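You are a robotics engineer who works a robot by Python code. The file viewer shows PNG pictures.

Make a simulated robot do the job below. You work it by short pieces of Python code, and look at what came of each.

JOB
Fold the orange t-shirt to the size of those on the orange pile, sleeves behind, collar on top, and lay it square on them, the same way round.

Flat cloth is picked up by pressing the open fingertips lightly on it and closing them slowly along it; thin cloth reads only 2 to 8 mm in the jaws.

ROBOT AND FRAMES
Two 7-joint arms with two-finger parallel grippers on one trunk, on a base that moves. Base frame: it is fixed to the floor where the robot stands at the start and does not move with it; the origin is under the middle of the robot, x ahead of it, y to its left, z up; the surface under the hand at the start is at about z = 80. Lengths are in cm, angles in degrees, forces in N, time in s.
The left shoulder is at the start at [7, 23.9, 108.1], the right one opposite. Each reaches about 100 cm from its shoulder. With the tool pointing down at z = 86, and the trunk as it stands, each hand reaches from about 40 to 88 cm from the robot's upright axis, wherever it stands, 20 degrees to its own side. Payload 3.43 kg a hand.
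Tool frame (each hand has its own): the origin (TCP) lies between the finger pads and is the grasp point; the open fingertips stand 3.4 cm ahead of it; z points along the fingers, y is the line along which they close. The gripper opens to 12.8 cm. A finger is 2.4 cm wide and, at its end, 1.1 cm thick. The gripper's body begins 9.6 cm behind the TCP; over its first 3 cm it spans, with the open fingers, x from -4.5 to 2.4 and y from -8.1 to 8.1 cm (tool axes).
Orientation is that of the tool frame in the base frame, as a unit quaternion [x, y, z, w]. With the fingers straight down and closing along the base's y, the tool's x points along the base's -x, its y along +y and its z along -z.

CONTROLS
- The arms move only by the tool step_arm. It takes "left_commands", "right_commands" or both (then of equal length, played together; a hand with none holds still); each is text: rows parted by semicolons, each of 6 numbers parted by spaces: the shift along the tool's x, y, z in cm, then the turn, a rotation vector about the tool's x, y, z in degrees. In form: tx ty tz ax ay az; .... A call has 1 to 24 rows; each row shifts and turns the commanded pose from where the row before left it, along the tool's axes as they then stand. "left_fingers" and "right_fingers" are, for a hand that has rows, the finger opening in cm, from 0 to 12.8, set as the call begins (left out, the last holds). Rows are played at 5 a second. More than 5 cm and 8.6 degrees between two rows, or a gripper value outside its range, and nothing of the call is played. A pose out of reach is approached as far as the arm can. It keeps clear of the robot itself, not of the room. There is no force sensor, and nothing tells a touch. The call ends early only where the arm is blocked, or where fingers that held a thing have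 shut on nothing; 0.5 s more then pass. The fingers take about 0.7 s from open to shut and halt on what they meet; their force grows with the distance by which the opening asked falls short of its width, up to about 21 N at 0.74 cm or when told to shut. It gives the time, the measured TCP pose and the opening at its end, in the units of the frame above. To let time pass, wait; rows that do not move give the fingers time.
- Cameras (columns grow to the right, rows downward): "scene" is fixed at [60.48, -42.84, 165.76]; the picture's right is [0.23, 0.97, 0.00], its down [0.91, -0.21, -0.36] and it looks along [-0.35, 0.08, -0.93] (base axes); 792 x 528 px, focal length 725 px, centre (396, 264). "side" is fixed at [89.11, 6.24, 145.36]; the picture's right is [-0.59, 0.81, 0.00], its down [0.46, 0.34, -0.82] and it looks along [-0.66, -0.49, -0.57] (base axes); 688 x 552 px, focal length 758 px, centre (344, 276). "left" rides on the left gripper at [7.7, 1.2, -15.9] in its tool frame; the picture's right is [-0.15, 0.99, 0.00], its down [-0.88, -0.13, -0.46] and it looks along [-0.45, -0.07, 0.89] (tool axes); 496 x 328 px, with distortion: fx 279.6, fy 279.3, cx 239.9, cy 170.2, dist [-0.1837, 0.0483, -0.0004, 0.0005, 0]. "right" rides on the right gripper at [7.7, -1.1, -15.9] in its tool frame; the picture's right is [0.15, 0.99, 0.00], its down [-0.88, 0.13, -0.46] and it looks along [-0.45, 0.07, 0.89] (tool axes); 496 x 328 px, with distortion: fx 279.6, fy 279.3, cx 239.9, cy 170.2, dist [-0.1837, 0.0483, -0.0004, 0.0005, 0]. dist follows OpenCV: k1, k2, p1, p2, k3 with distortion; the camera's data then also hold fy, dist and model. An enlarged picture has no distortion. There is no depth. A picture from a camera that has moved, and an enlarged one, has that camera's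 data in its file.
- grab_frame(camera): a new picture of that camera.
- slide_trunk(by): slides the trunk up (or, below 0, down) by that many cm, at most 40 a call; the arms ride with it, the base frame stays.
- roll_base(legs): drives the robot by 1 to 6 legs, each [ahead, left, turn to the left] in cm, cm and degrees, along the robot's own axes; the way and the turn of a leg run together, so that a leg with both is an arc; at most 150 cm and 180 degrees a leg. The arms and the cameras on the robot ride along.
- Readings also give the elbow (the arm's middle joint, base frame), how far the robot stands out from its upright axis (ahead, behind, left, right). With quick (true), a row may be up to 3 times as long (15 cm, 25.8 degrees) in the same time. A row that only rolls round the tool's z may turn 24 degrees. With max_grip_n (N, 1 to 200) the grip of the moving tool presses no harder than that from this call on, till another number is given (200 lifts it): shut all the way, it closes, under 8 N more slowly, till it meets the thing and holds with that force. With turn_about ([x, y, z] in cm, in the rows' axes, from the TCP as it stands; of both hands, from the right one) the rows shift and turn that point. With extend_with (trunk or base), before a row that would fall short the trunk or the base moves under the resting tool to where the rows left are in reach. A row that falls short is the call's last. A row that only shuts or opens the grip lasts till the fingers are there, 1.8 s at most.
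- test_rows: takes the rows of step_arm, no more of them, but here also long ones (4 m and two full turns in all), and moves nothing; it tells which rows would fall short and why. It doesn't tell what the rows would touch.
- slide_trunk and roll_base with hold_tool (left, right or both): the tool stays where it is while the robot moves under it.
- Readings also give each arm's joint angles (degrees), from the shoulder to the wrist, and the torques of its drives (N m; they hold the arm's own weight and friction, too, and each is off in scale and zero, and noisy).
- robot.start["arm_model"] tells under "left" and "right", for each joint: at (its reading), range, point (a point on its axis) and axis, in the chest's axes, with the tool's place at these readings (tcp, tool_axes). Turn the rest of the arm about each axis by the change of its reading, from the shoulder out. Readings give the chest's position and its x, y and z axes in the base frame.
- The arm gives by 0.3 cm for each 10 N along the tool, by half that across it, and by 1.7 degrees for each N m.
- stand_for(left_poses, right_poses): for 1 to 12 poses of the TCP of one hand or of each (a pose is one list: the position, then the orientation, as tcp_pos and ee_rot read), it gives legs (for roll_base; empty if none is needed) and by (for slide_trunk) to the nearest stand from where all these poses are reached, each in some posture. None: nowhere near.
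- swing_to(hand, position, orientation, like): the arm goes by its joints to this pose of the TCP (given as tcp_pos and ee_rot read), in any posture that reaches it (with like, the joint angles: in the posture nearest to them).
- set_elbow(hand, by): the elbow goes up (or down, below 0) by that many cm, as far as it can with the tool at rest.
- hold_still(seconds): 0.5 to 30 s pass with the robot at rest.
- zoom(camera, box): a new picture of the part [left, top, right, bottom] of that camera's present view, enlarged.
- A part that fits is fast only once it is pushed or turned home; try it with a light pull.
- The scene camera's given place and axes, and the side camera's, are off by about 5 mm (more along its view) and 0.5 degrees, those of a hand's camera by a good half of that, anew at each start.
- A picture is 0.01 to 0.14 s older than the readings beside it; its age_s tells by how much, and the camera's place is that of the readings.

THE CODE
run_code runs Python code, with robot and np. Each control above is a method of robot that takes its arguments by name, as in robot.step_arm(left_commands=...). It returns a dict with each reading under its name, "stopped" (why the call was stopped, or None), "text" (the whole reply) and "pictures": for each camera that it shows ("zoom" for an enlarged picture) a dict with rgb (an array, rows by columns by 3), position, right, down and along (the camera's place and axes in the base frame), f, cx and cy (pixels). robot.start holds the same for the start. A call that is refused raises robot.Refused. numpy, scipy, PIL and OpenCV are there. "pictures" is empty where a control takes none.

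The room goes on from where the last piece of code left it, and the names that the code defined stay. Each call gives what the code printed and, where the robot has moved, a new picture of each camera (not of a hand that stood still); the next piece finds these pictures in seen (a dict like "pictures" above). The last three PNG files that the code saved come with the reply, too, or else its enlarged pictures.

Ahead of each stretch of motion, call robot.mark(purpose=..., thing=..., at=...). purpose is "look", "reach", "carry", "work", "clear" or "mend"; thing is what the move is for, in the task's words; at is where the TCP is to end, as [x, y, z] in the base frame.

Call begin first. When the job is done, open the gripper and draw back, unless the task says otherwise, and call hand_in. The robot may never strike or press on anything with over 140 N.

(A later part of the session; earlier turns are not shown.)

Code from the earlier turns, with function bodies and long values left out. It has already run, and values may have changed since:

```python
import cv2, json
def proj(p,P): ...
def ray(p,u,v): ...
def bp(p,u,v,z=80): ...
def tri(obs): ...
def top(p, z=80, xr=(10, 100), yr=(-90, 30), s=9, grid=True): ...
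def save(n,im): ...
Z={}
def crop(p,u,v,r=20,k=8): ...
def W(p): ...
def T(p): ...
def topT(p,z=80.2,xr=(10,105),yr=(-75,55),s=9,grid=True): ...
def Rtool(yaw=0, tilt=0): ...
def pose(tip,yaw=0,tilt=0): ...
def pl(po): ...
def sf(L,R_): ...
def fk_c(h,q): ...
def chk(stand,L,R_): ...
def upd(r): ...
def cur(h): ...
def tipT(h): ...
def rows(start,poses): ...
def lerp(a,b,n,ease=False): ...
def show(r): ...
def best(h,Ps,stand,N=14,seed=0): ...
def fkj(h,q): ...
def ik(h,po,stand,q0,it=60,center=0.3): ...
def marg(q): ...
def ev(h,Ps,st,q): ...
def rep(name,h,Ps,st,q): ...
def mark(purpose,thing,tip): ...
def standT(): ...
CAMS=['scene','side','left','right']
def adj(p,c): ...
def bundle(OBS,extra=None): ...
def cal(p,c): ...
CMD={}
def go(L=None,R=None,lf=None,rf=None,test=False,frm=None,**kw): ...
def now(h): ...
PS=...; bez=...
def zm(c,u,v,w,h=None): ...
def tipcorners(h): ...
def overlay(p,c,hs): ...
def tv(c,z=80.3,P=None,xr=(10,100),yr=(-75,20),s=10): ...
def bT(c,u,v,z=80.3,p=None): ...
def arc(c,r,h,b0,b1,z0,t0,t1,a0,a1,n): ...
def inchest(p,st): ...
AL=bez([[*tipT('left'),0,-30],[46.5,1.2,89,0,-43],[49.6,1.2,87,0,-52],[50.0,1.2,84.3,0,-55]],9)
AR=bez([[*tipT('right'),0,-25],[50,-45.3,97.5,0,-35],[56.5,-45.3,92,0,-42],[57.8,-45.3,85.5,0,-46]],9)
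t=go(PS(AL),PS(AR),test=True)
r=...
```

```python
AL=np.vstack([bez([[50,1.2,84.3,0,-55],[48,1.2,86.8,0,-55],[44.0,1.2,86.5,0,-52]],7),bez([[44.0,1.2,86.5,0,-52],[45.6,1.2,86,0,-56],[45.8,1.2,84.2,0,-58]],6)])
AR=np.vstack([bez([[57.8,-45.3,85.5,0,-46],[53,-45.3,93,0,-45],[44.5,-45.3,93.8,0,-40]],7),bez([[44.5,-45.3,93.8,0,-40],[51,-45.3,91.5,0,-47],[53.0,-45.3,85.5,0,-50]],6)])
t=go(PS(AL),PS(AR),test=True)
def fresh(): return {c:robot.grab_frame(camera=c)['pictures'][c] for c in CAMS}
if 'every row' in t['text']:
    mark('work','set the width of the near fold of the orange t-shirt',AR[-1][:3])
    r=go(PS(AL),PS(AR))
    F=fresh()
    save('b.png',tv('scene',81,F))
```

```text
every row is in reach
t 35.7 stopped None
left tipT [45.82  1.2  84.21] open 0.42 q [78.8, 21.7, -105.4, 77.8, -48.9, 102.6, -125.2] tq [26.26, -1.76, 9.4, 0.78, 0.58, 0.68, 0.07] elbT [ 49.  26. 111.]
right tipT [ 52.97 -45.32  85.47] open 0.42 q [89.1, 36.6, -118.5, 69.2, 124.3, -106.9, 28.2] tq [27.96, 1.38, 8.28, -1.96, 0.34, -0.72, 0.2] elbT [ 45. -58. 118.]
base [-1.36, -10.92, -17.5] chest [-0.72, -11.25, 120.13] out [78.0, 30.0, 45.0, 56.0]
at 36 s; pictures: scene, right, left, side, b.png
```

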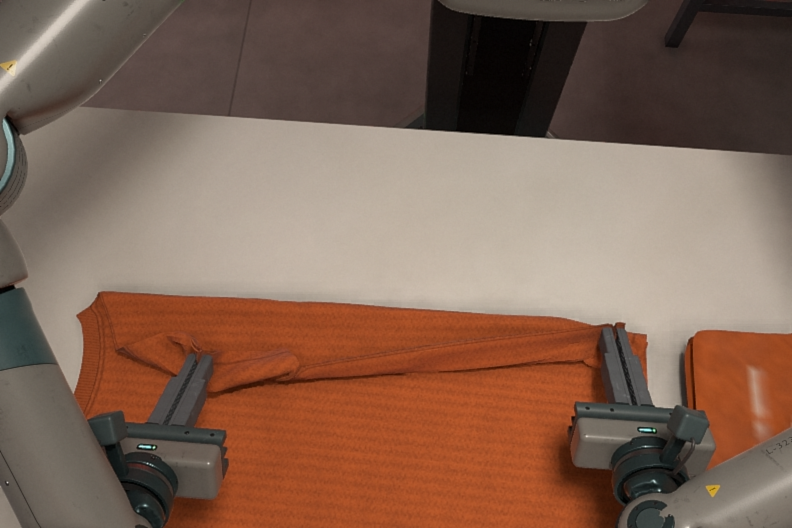

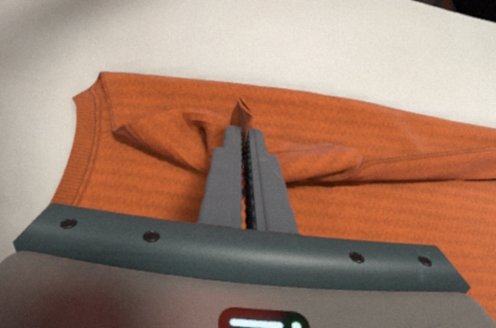

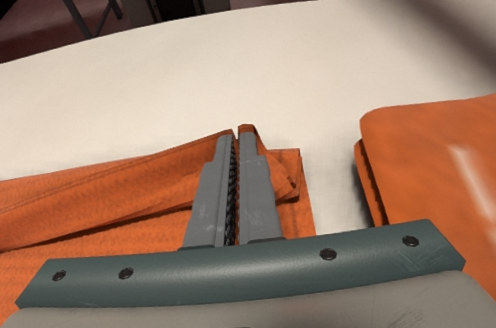

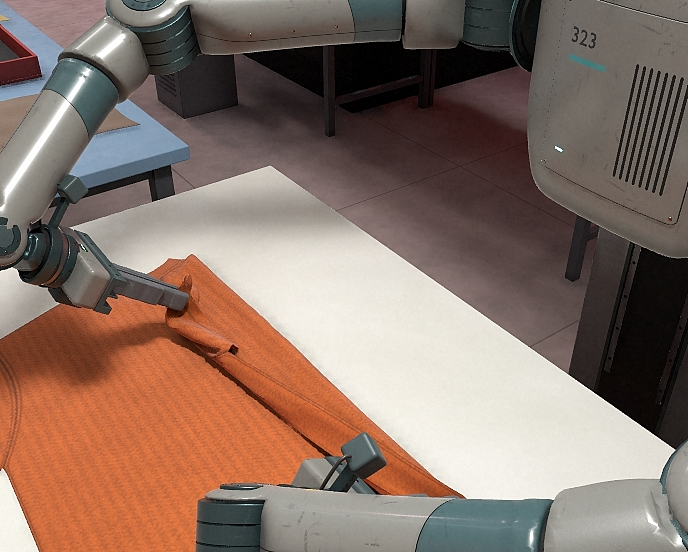

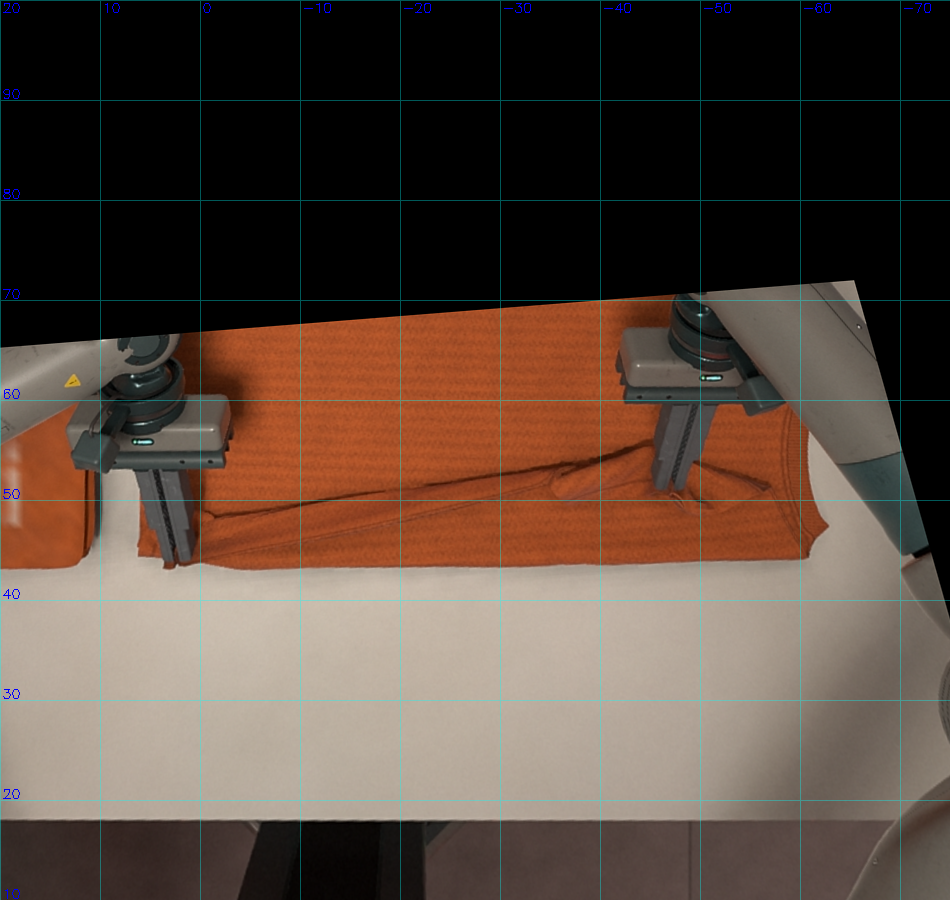

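```python
AL=np.vstack([bez([[45.8,1.2,84.2,0,-58],[44.5,0.9,87.5,0,-54],[40.8,0.6,88.0,0,-48]],8),bez([[40.8,0.6,88.0,0,-48],[43,0.6,88,0,-52],[47.0,0.6,84.2,0,-58]],10)])
AR=np.vstack([bez([[53,-45.3,85.5,0,-50],[47,-45.8,96.5,0,-44],[39.0,-45.9,97.6,0,-36]],8),bez([[39.0,-45.9,97.6,0,-36],[44,-45.9,97.8,0,-42],[46,-45.7,94,0,-45],[54.0,-45.3,85.6,0,-50]],10)])
print((AR[:,0]+AR[:,2]-80.5).round(1))
t=go(PS(AL),PS(AR),test=True)
if 'every row' in t['text']:
    mark('mend','near fold of the orange t-shirt, set too far in',AR[-1][:3])
    r=go(PS(AL),PS(AR))
    F=fresh()
    save('b.png',tv('scene',81,F))
```

```text
[58.7 59.4 60.  60.1 59.7 58.7 57.4 56.1 57.3 58.5 59.3 59.7 59.7 59.6
 59.4 59.3 59.2 59.1]
every row is in reach
t 40.1 stopped None
left tipT [46.95  0.63 84.2 ] open 0.42 q [79.1, 20.0, -105.6, 74.7, -48.7, 103.7, -126.7] tq [26.21, -2.23, 9.3, -0.08, 0.74, 0.82, 0.03] elbT [ 49.  25. 111.]
right tipT [ 53.98 -45.24  85.53] open 0.42 q [89.0, 35.4, -118.3, 66.5, 124.4, -107.7, 26.9] tq [27.8, 0.94, 8.15, -2.31, 0.32, -0.74, 0.14] elbT [ 46. -57. 118.]
base [-1.36, -10.92, -17.5] chest [-0.7, -11.23, 120.04] out [79.0, 30.0, 44.0, 55.0]
at 40 s; pictures: scene, right, left, side, b.png
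```

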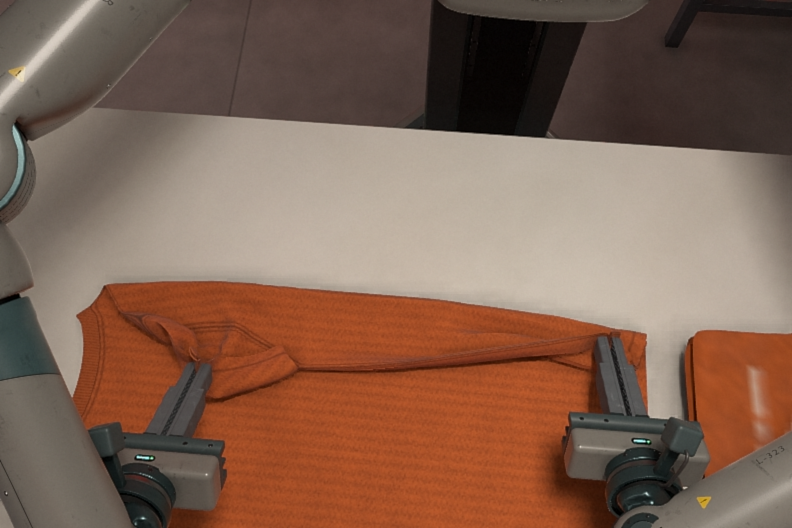

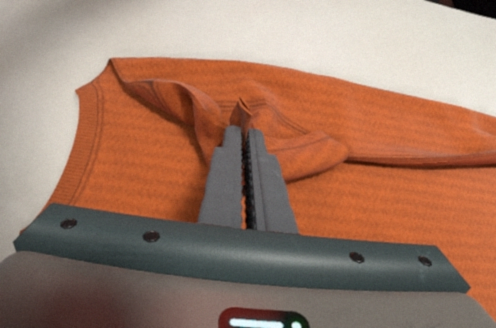

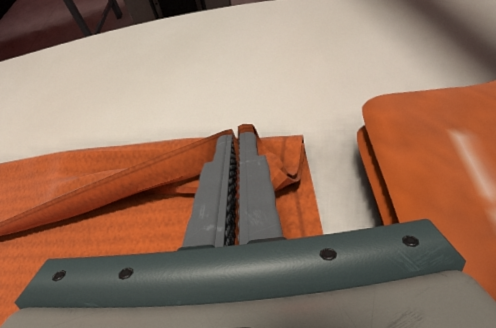

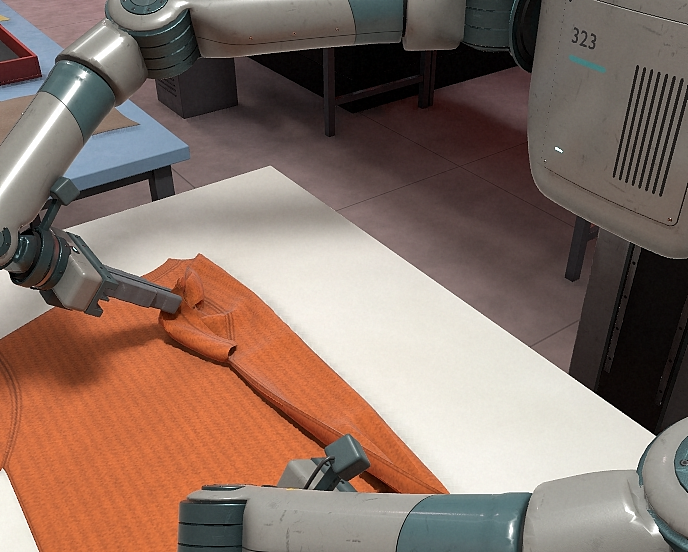

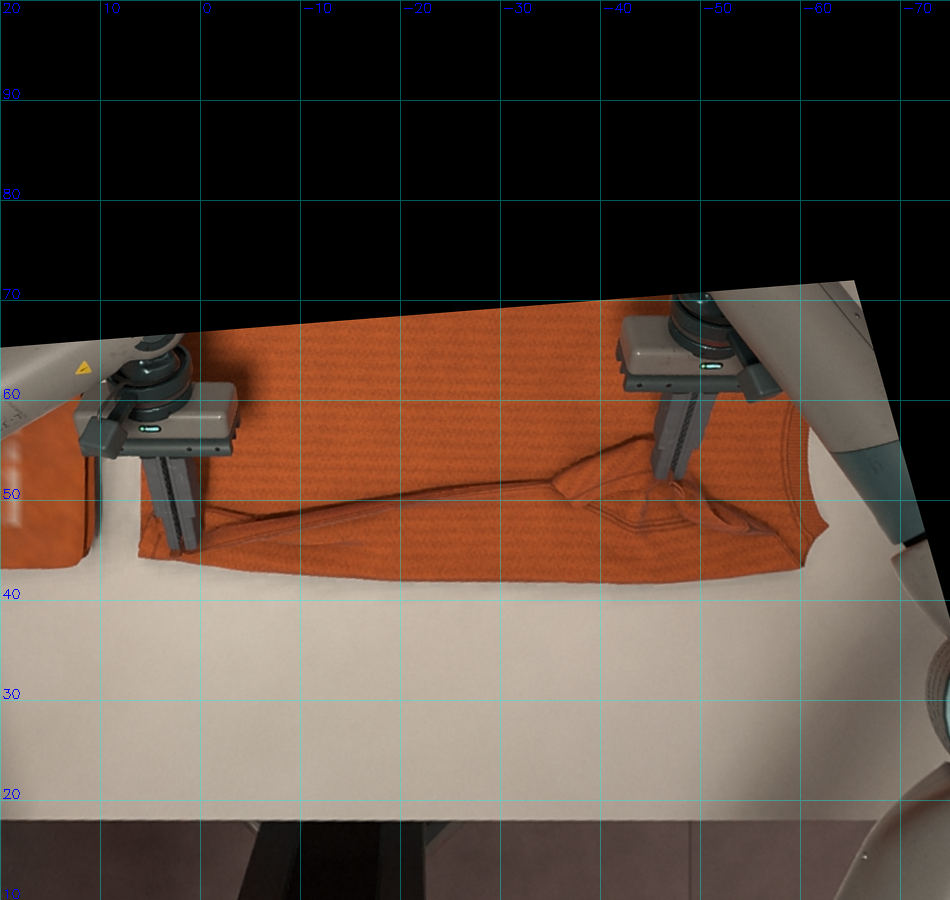

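```python
Z['a']=zm('scene',200,350,240,160);Z['b']=zm('side',200,320,190,152)
Z['c']=zm('left',250,170,180,120);Z['d']=zm('right',220,130,270,180)
save('a.png',np.hstack([Z['a']['rgb'],Z['b']['rgb'][:528]]))
save('c.png',cv2.resize(np.hstack([Z['c']['rgb'],Z['d']['rgb']]),None,fx=1.5,fy=1.5))
```

```text
at 40 s; pictures: a.png, c.png
```

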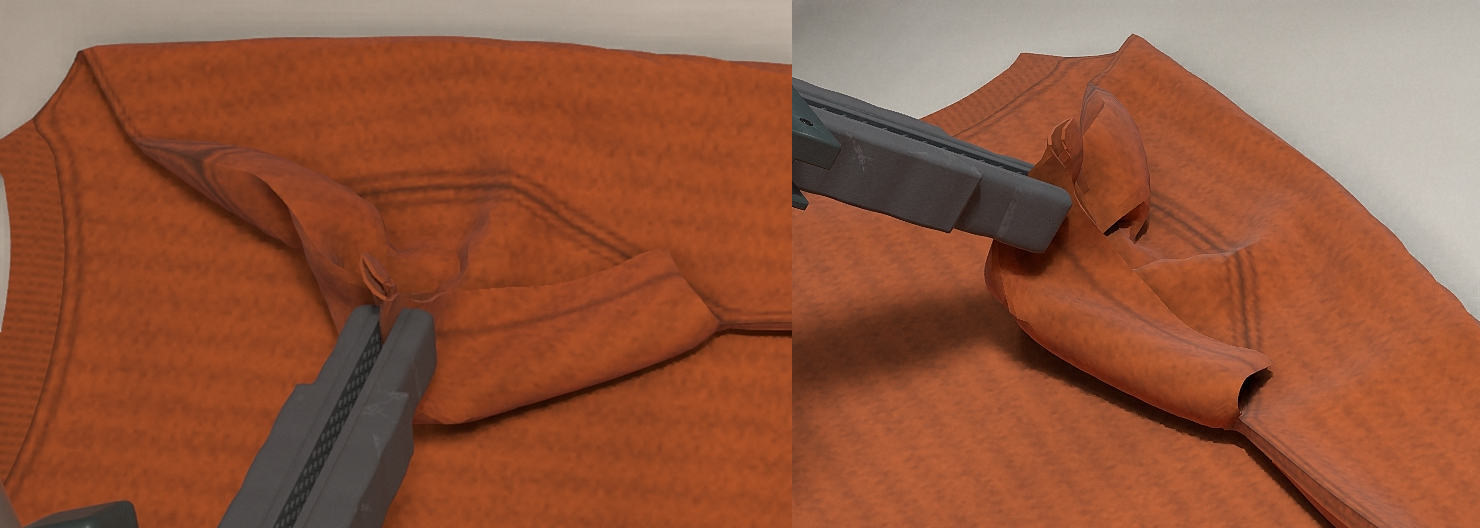

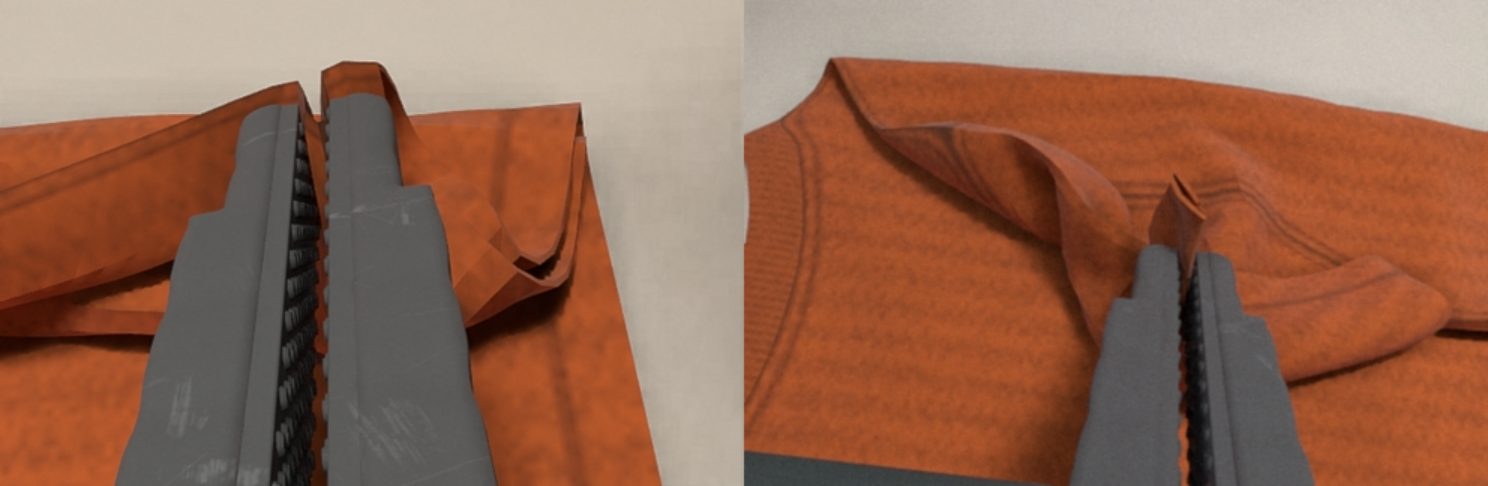

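```python
AL=bez([[47.0,0.6,84.2,0,-58],[48.0,0.4,83.6,0,-60]],4)
AR=bez([[54.0,-45.3,85.6,0,-50],[57.6,-44.9,84.2,0,-50]],4)
t=go(PS(AL),PS(AR),test=True)
if 'every row' in t['text']:
    mark('work','lay the near sleeve of the orange t-shirt flat',AR[-1][:3])
    r=go(PS(AL),PS(AR))
    F=fresh()
    save('b.png',tv('scene',81,F))
    Z['a']=zm('scene',200,350,240,160);Z['b']=zm('side',200,320,190,152)
    save('a.png',np.hstack([Z['a']['rgb'],Z['b']['rgb'][:528]]))
```

```text
every row is in reach
t 41.6 stopped None
left tipT [48.02  0.43 83.62] open 0.42 q [77.8, 17.9, -105.5, 69.0, -48.2, 106.7, -129.2] tq [26.81, -2.11, 8.97, 0.22, 0.62, 0.7, 0.12] elbT [ 50.  23. 110.]
right tipT [ 57.57 -44.81  84.13] open 0.42 q [85.8, 29.5, -117.4, 53.2, 123.0, -111.0, 20.7] tq [30.13, 2.17, 6.92, -2.52, 0.26, -0.75, 0.23] elbT [ 48. -53. 116.]
base [-1.36, -10.92, -17.5] chest [-0.67, -11.24, 120.04] out [82.0, 30.0, 42.0, 51.0]
at 42 s; pictures: scene, right, left, side, b.png, a.png
```

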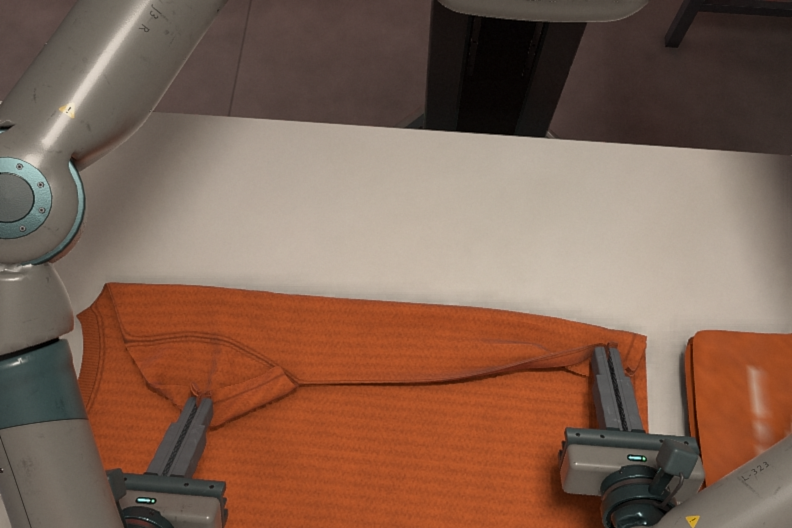

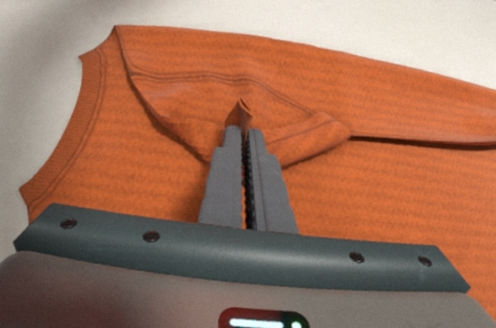

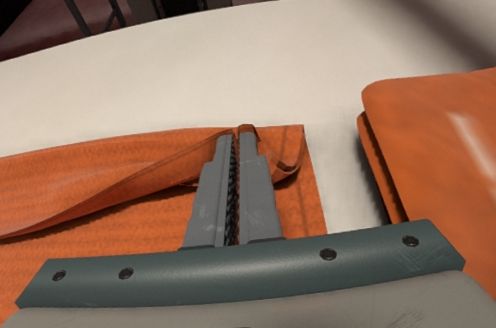

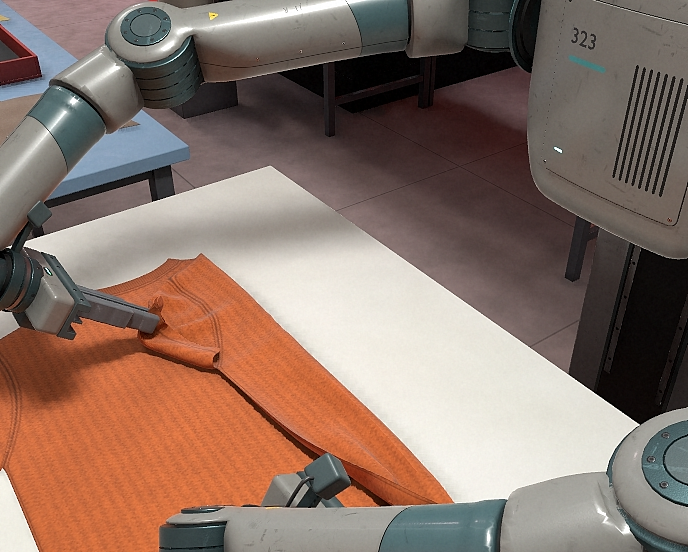

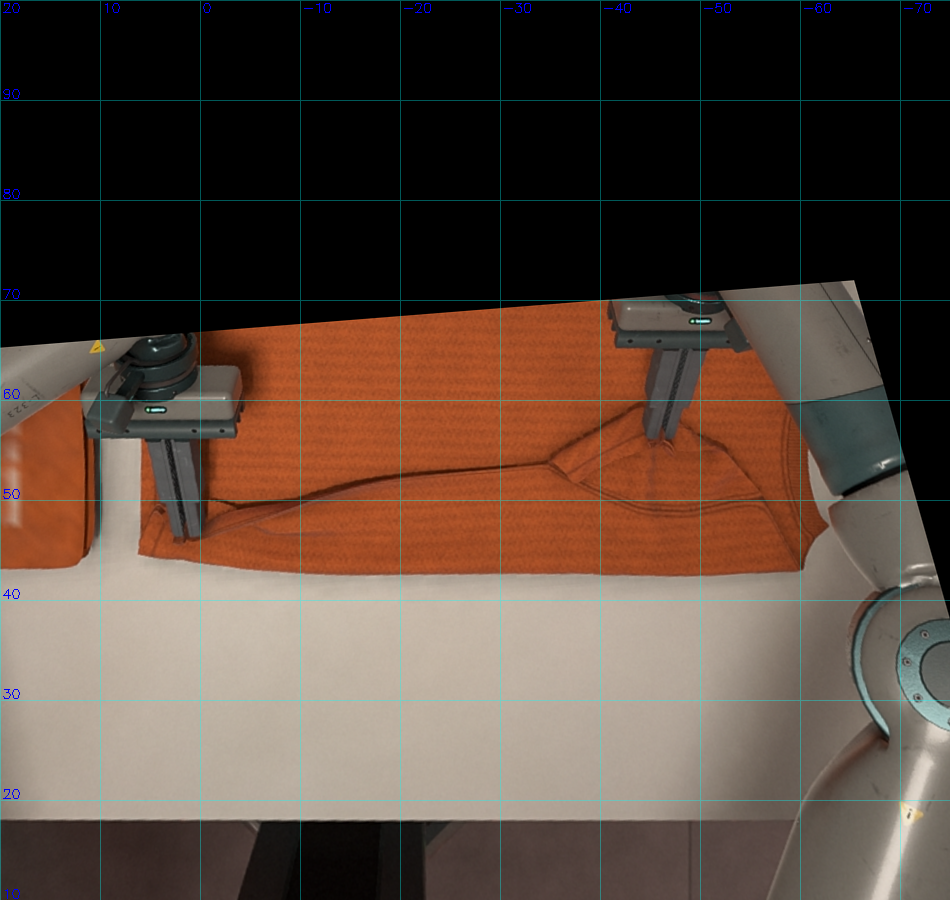

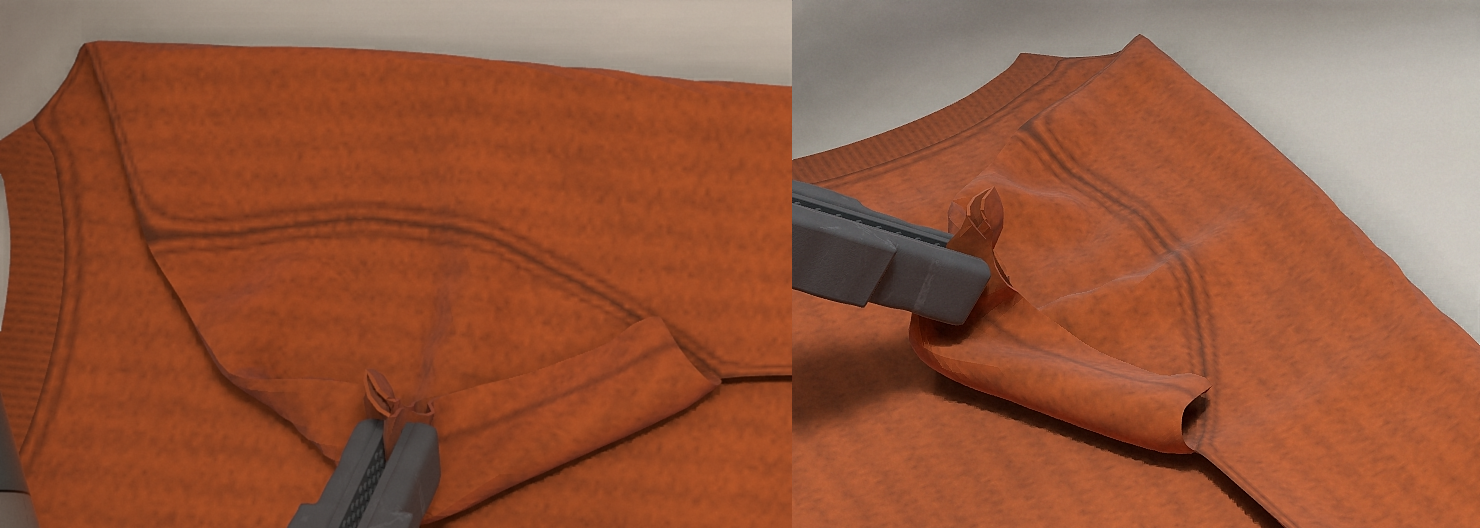

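```python
AL=np.vstack([[[48.0,0.4,83.6,0,-60]],bez([[48.0,0.4,83.6,0,-60],[57,0.4,83.8,0,-42],[64,1,88,0,-18],[70,1.5,96,0,0]],12)])
AR=np.vstack([[[57.6,-44.9,84.2,0,-50]],bez([[57.6,-44.9,84.2,0,-50],[66,-44.9,84.2,0,-28],[73,-45,88,0,-10],[78,-45,97,0,3]],12)])
t=go(PS(AL),PS(AR),test=True)
if 'every row' in t['text']:
    mark('clear','near flap of the orange t-shirt',AR[-1][:3])
    r=go(PS(AL),PS(AR),4.0,4.0)
    F=fresh()
    save('b.png',tv('scene',81,F))
    save('c.png',np.hstack([tv('left',80.3,F,xr=(45,100),yr=(-30,25)),tv('right',80.3,F,xr=(45,100),yr=(-70,-15))]))
```

```text
every row is in reach
t 46.4 stopped None
left tipT [69.92  1.57 96.17] open 4.02 q [101.2, 24.5, -103.4, 84.3, -79.1, 82.4, -122.4] tq [27.6, -2.07, 10.82, -1.63, 0.02, 0.15, 0.07] elbT [ 49.  28. 127.]
right tipT [ 77.96 -44.85  96.96] open 4.02 q [104.3, 36.3, -112.2, 67.0, 104.7, -79.5, 27.9] tq [29.43, -1.42, 9.37, -2.79, -0.04, -0.05, 0.22] elbT [ 45. -58. 128.]
base [-1.36, -10.92, -17.5] chest [-0.68, -11.24, 120.19] out [80.0, 30.0, 47.0, 55.0]
at 46 s; pictures: scene, right, left, side, b.png, c.png
```

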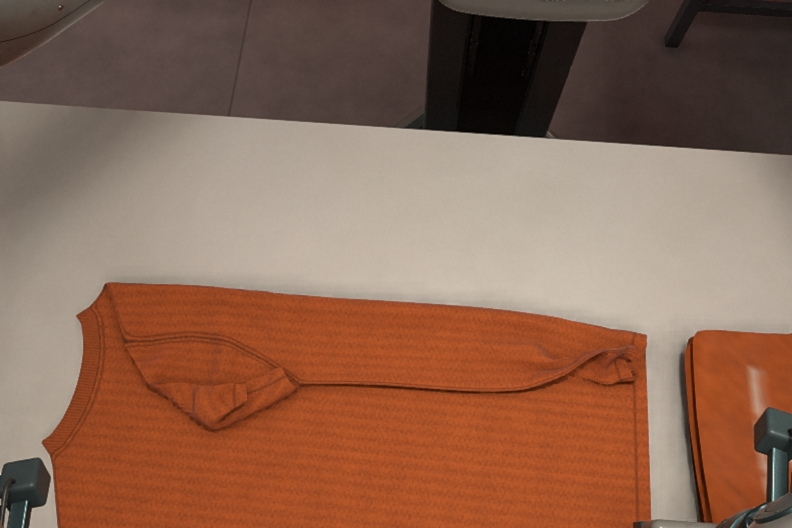

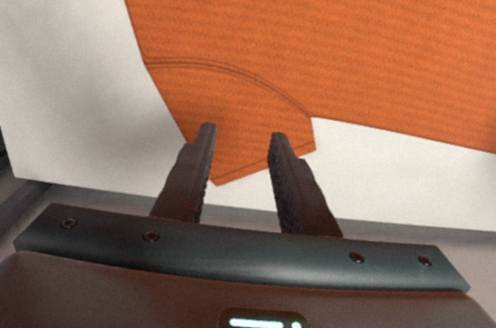

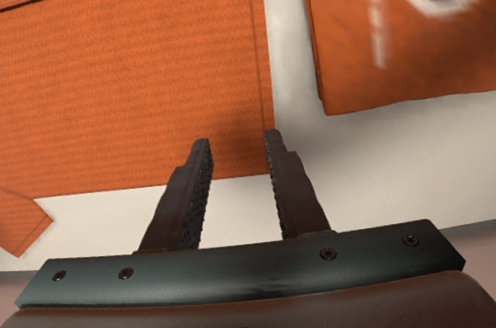

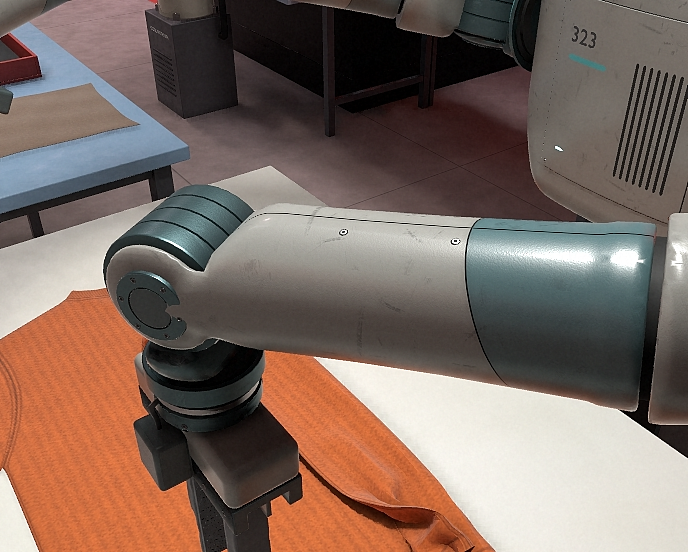

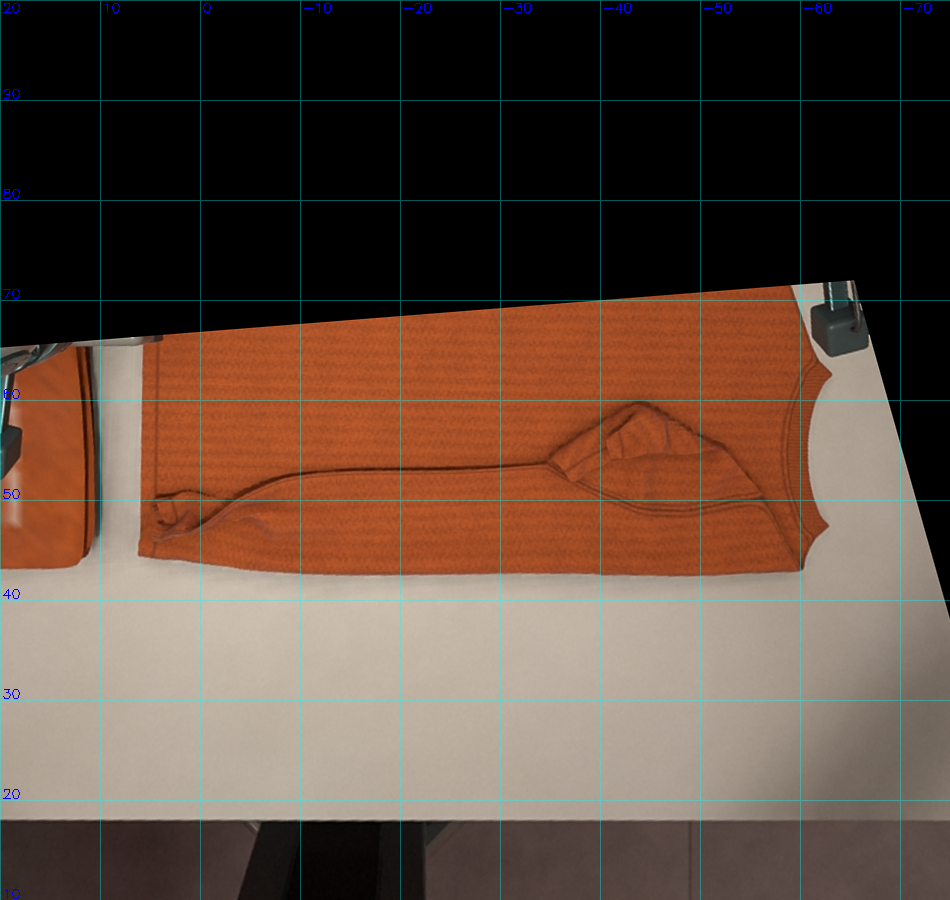

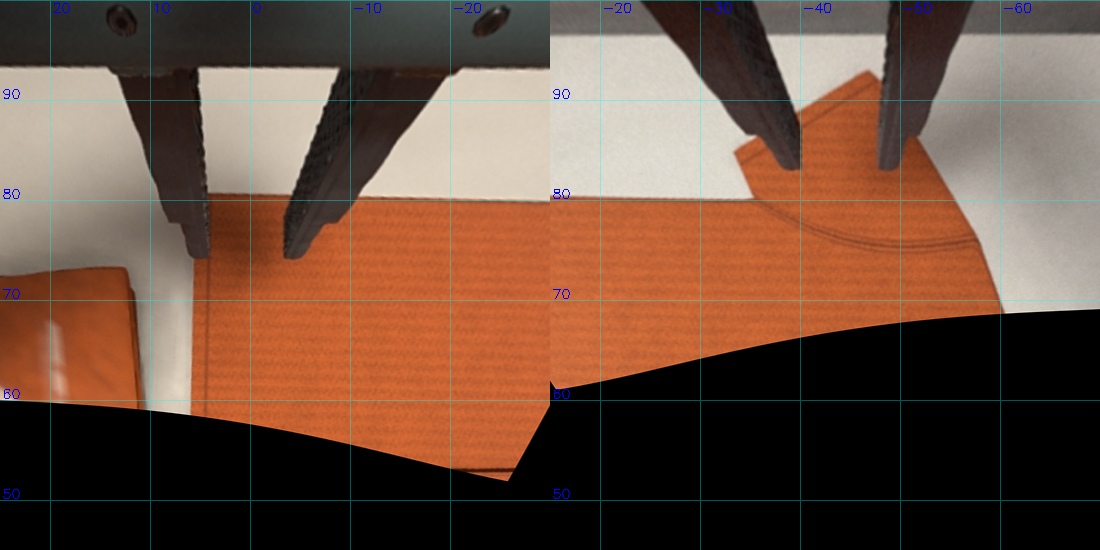

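```python
Z['a']=zm('scene',220,385,180,120);Z['b']=zm('scene',590,365,150,100);Z['c']=zm('side',430,505,130,94)
save('a.png',Z['a']['rgb']);save('b.png',Z['b']['rgb']);save('c.png',Z['c']['rgb'])
P3=dict(seen)
```

```text
at 46 s; pictures: a.png, b.png, c.png
```

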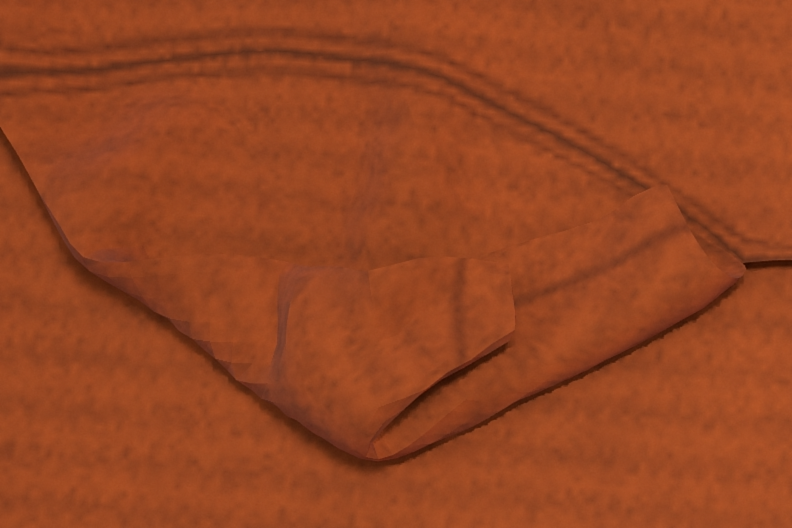

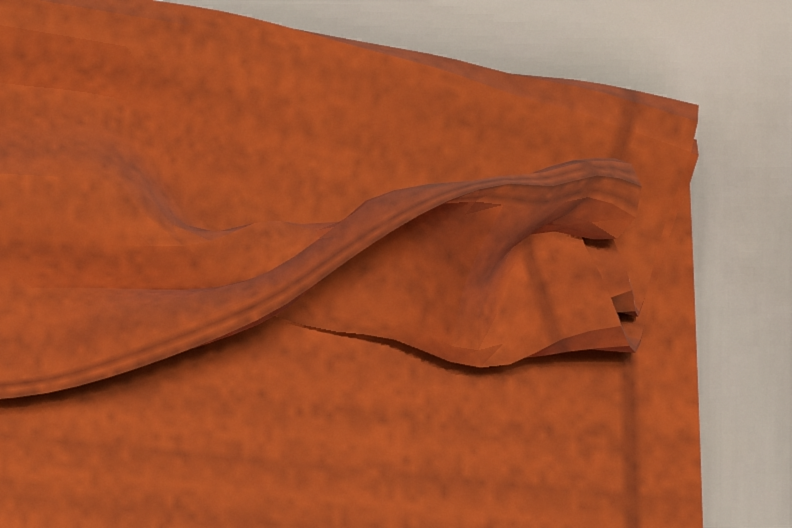

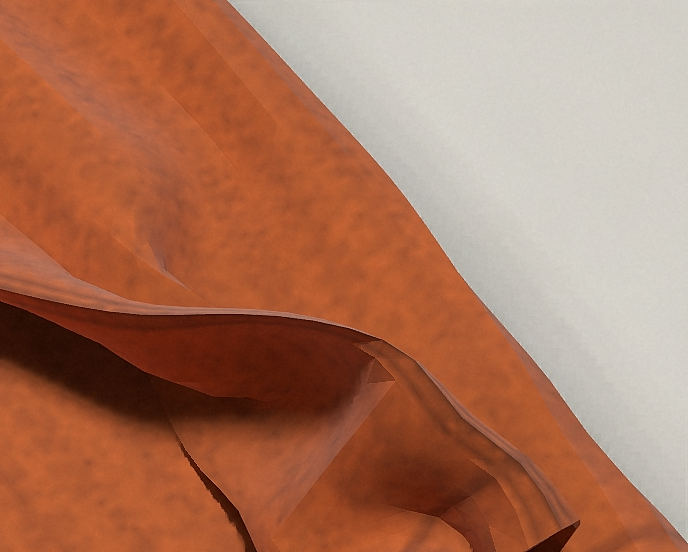

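```python
AL=bez([[70,1.5,96,0,0],[45,1.5,95,0,0],[43.0,1.5,85.5,0,0]],10)
AR=bez([[78,-45,97,0,3],[52,-44.5,95,0,0],[50.0,-44.5,85.0,0,0]],10)
t=go(PS(AL),PS(AR),test=True)
if 'every row' in t['text']:
    mark('mend','curled cuff and hem corner of the orange t-shirt',AR[-1][:3])
    r=go(PS(AL),PS(AR),2.5,2.5)
    Z['b']=zm('side',190,330,170,136);Z['a']=zm('side',430,505,130,94)
    Z['c']=zm('left',240,160,210,140);Z['d']=zm('right',240,150,240,160)
    save('a.png',np.hstack([Z['a']['rgb'],Z['b']['rgb']]))
    save('c.png',cv2.resize(np.hstack([Z['c']['rgb'],Z['d']['rgb']]),None,fx=1.5,fy=1.5))
```

```text
every row is in reach
t 49.8 stopped None
left tipT [43.01  1.52 85.57] open 2.61 q [95.7, 32.2, -111.8, 135.0, -100.0, 73.5, -76.9] tq [20.9, -1.96, 8.96, 0.4, 0.04, 0.04, 0.04] elbT [ 47.  34. 123.]
right tipT [ 50.03 -44.38  85.  ] open 2.64 q [104.6, 60.9, -123.1, 124.6, 83.8, -69.3, 63.4] tq [18.17, -2.84, 9.29, 0.01, -0.01, -0.08, 0.21] elbT [ 32. -71. 124.]
base [-1.36, -10.92, -17.5] chest [-0.84, -11.22, 120.29] out [53.0, 30.0, 52.0, 68.0]
at 50 s; pictures: scene, right, left, side, a.png, c.png
```

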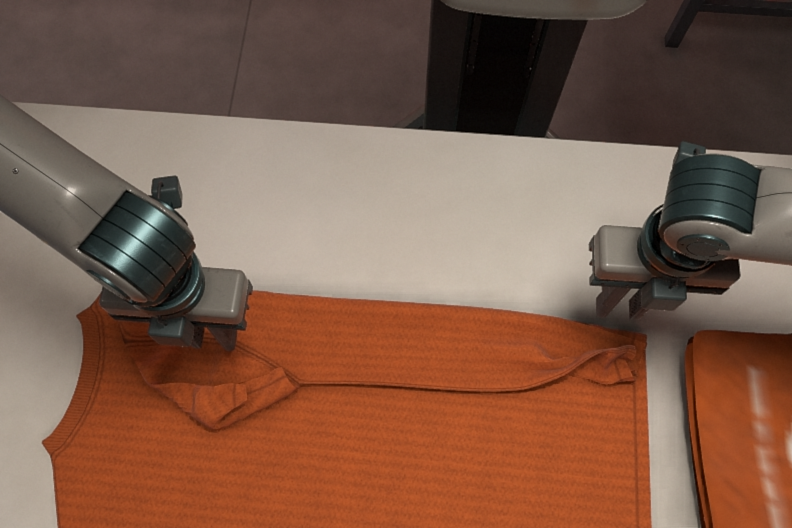

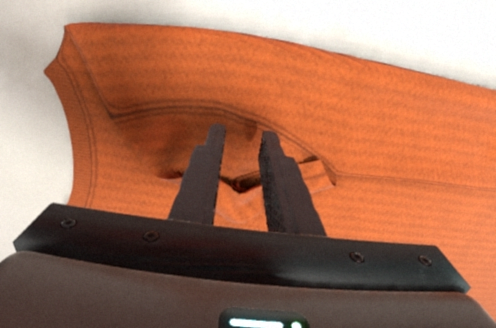

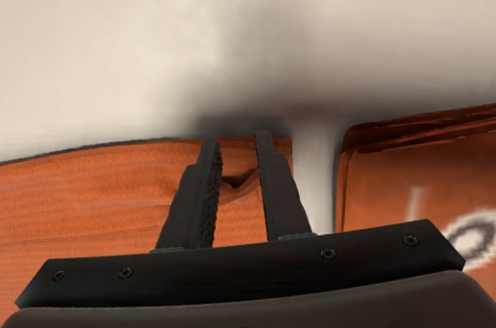

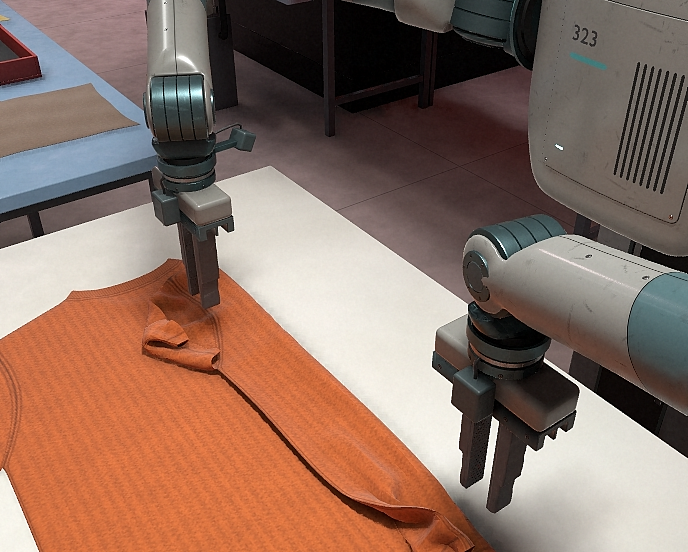

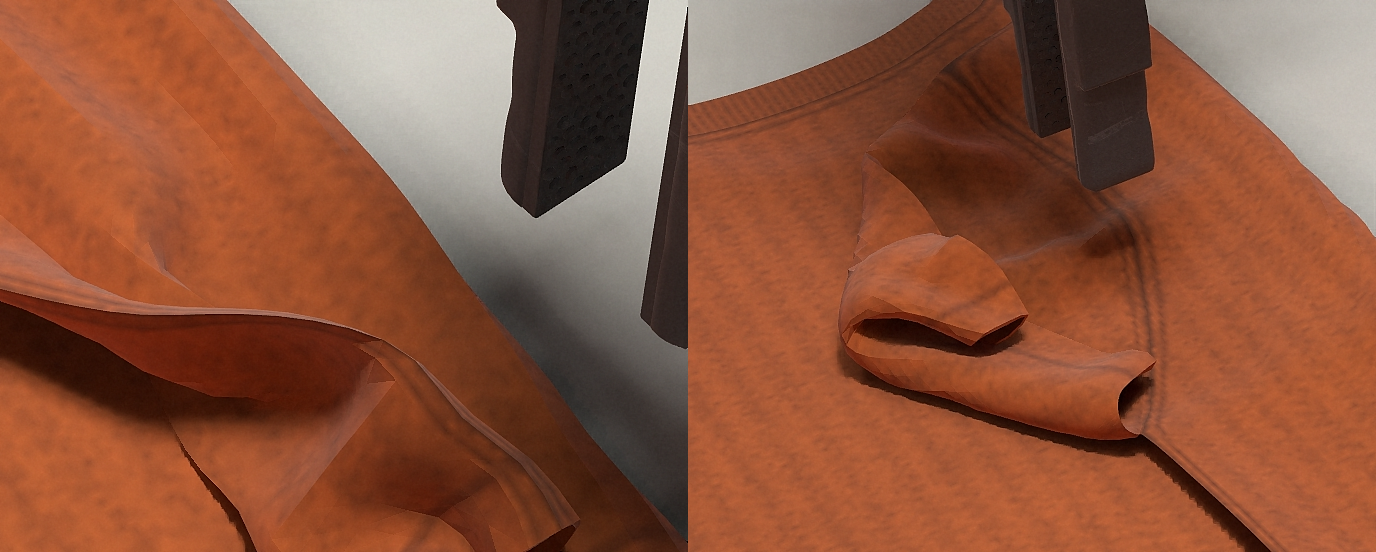

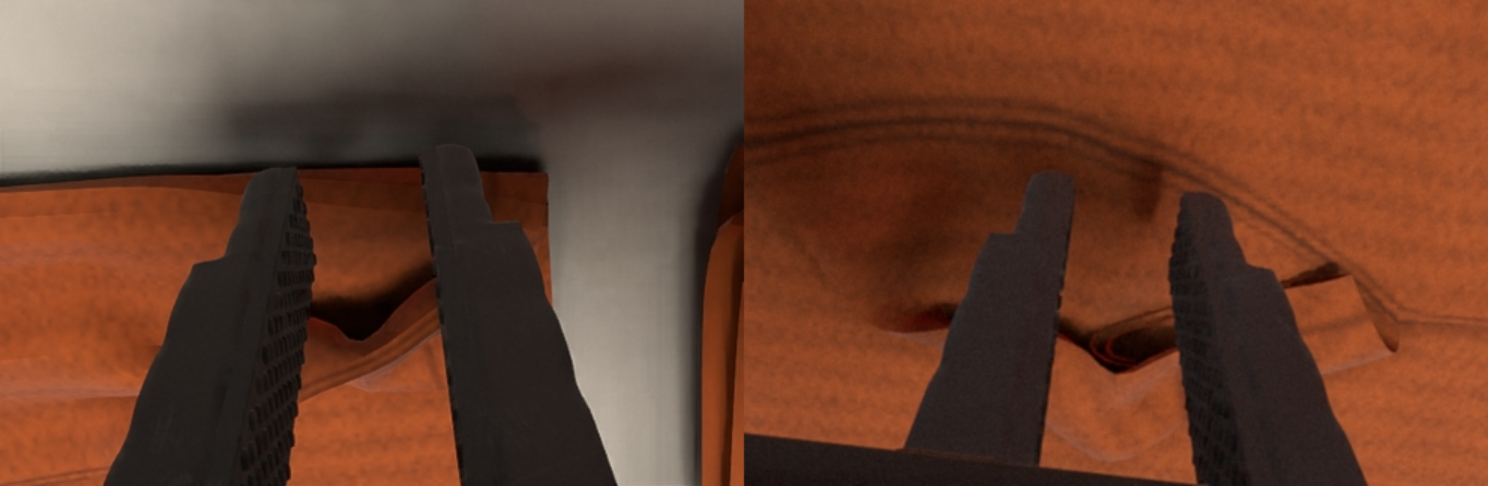

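```python
Z['e']=zm('scene',220,385,180,120);Z['f']=zm('scene',590,365,150,100)
def t3(*o):
    X,res=tri([(cal(p,c),u+.5,v+.5) for p,c,u,v in o]);return T(X).round(2),[list(x) for x in res]
print('tip',t3((Z['e'],'scene',513,262),(Z['b'],'side',1027-688,316)))
print('tip2',t3((Z['e'],'scene',513,338),(Z['b'],'side',975-688,345)))
print('cuffLow',t3((Z['e'],'scene',665,187),(Z['b'],'side',1155-688,361),(Z['d'],'right',(1349-744)/1.5,274/1.5)))
print('pit',t3((Z['e'],'scene',745,265),(Z['b'],'side',1143-688,434),(Z['d'],'right',(1398-744)/1.5,320/1.5)))
print('peak',t3((Z['e'],'scene',370,270),(Z['b'],'side',952-688,236),(Z['d'],'right',(1117-744)/1.5,373/1.5)))
print('seam',t3((Z['e'],'scene',440,72),(Z['b'],'side',1122-688,215)))
print('hemcorner',t3((Z['f'],'scene',638,183),(Z['a'],'side',578,523)))
print('hempeak',t3((Z['f'],'scene',470,183),(Z['a'],'side',375,340)))
print('hemfold',t3((Z['f'],'scene',697,106),(Z['c'],'left',547/1.5,174/1.5)))
```

```text
tip (array([ 54.6 , -40.55,  82.22]), [[np.float64(-1.4), np.float64(3.2)], [np.float64(2.5), np.float64(-0.9)]])
tip2 (array([ 56.57, -40.25,  82.19]), [[np.float64(-1.4), np.float64(3.3)], [np.float64(2.5), np.float64(-0.9)]])
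cuffLow (array([ 52.03, -36.94,  81.49]), [[np.float64(0.2), np.float64(-0.3)], [np.float64(0.6), np.float64(0.1)], [np.float64(-0.6), np.float64(0.5)]])
pit (array([ 53.76, -34.65,  80.88]), [[np.float64(-0.1), np.float64(-3.1)], [np.float64(0.4), np.float64(1.7)], [np.float64(-0.9), np.float64(1.5)]])
peak (array([ 55.37, -43.87,  83.69]), [[np.float64(-1.5), np.float64(2.8)], [np.float64(4.7), np.float64(0.2)], [np.float64(-1.2), np.float64(1.5)]])
seam (array([ 49.72, -43.24,  82.44]), [[np.float64(-1.6), np.float64(3.6)], [np.float64(2.8), np.float64(-1.1)]])
hemcorner (array([46.92,  4.34, 82.99]), [[np.float64(1.8), np.float64(-4.3)], [np.float64(-5.1), np.float64(2.6)]])
hempeak (array([47.9,  0.1, 84.6]), [[np.float64(-2.3), np.float64(5.5)], [np.float64(6.3), np.float64(-3.0)]])
hemfold (array([44.56,  6.24, 81.15]), [[np.float64(-2.4), np.float64(-0.8)], [np.float64(1.3), np.float64(0.3)]])
at 50 s; pictures: 099_zoom.png, 100_zoom.png
```

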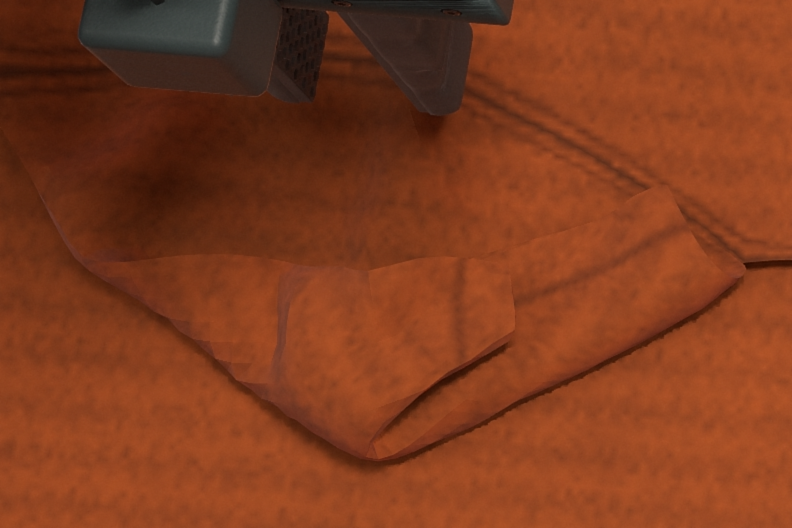

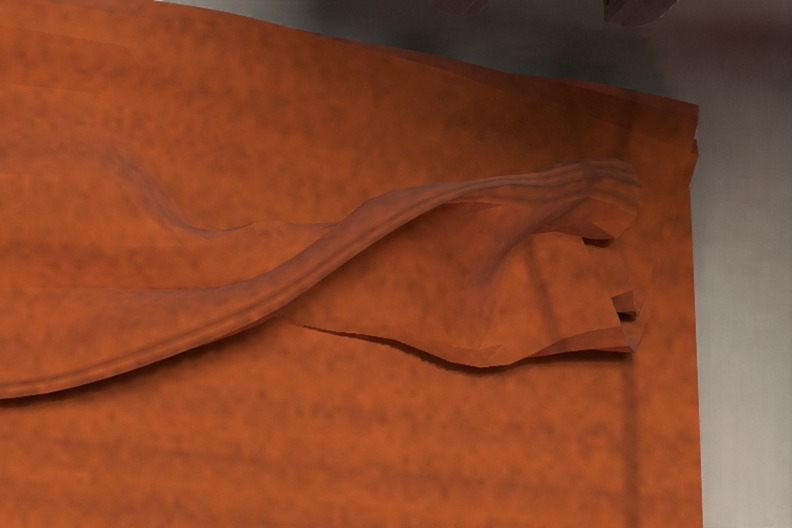

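```python
AL=np.array([[43.6,1.8,83.6],[44.6,2,82.3],[46,2,82.0],[47.5,2,81.9],[49,2,81.8],[50.5,2,81.7],[52,2,81.7],[53.5,2,81.8],[55,2,82.3],[57,2,83.6],[59.5,2,86],[62,2,89]]);AL=np.c_[AL,np.zeros((12,2))]
AR=np.array([[50.8,-44.2,83.2],[52,-44,81.8],[53.5,-44,81.45],[55,-44,81.4],[56.6,-44.1,81.4],[58.2,-44.2,81.4],[60,-44.4,81.4],[61.8,-44.6,81.5],[63.6,-44.8,81.9],[65.8,-45,83.2],[68.3,-45,85.8],[71,-45,89]]);AR=np.c_[AR,np.zeros((12,2))]
mark('mend','curled cuff and hem corner of the orange t-shirt',AR[-1][:3])
r=go(PS(AL),PS(AR))
F=fresh();save('b.png',tv('scene',81,F))
```

```text
t 52.8 stopped None
left tipT [62.01  2.09 89.15] open 2.52 q [98.8, 29.4, -108.4, 101.9, -85.2, 74.9, -109.7] tq [25.26, -2.94, 10.58, -1.04, -0.13, 0.11, 0.1] elbT [ 48.  32. 125.]
right tipT [ 71.02 -44.9   89.01] open 2.43 q [101.3, 42.6, -115.7, 82.1, 101.2, -73.7, 36.4] tq [26.56, -1.92, 10.11, -2.7, -0.03, 0.01, 0.17] elbT [ 43. -61. 125.]
base [-1.36, -10.92, -17.5] chest [-0.72, -11.23, 120.07] out [74.0, 30.0, 50.0, 59.0]
at 53 s; pictures: scene, right, left, side, b.png
```

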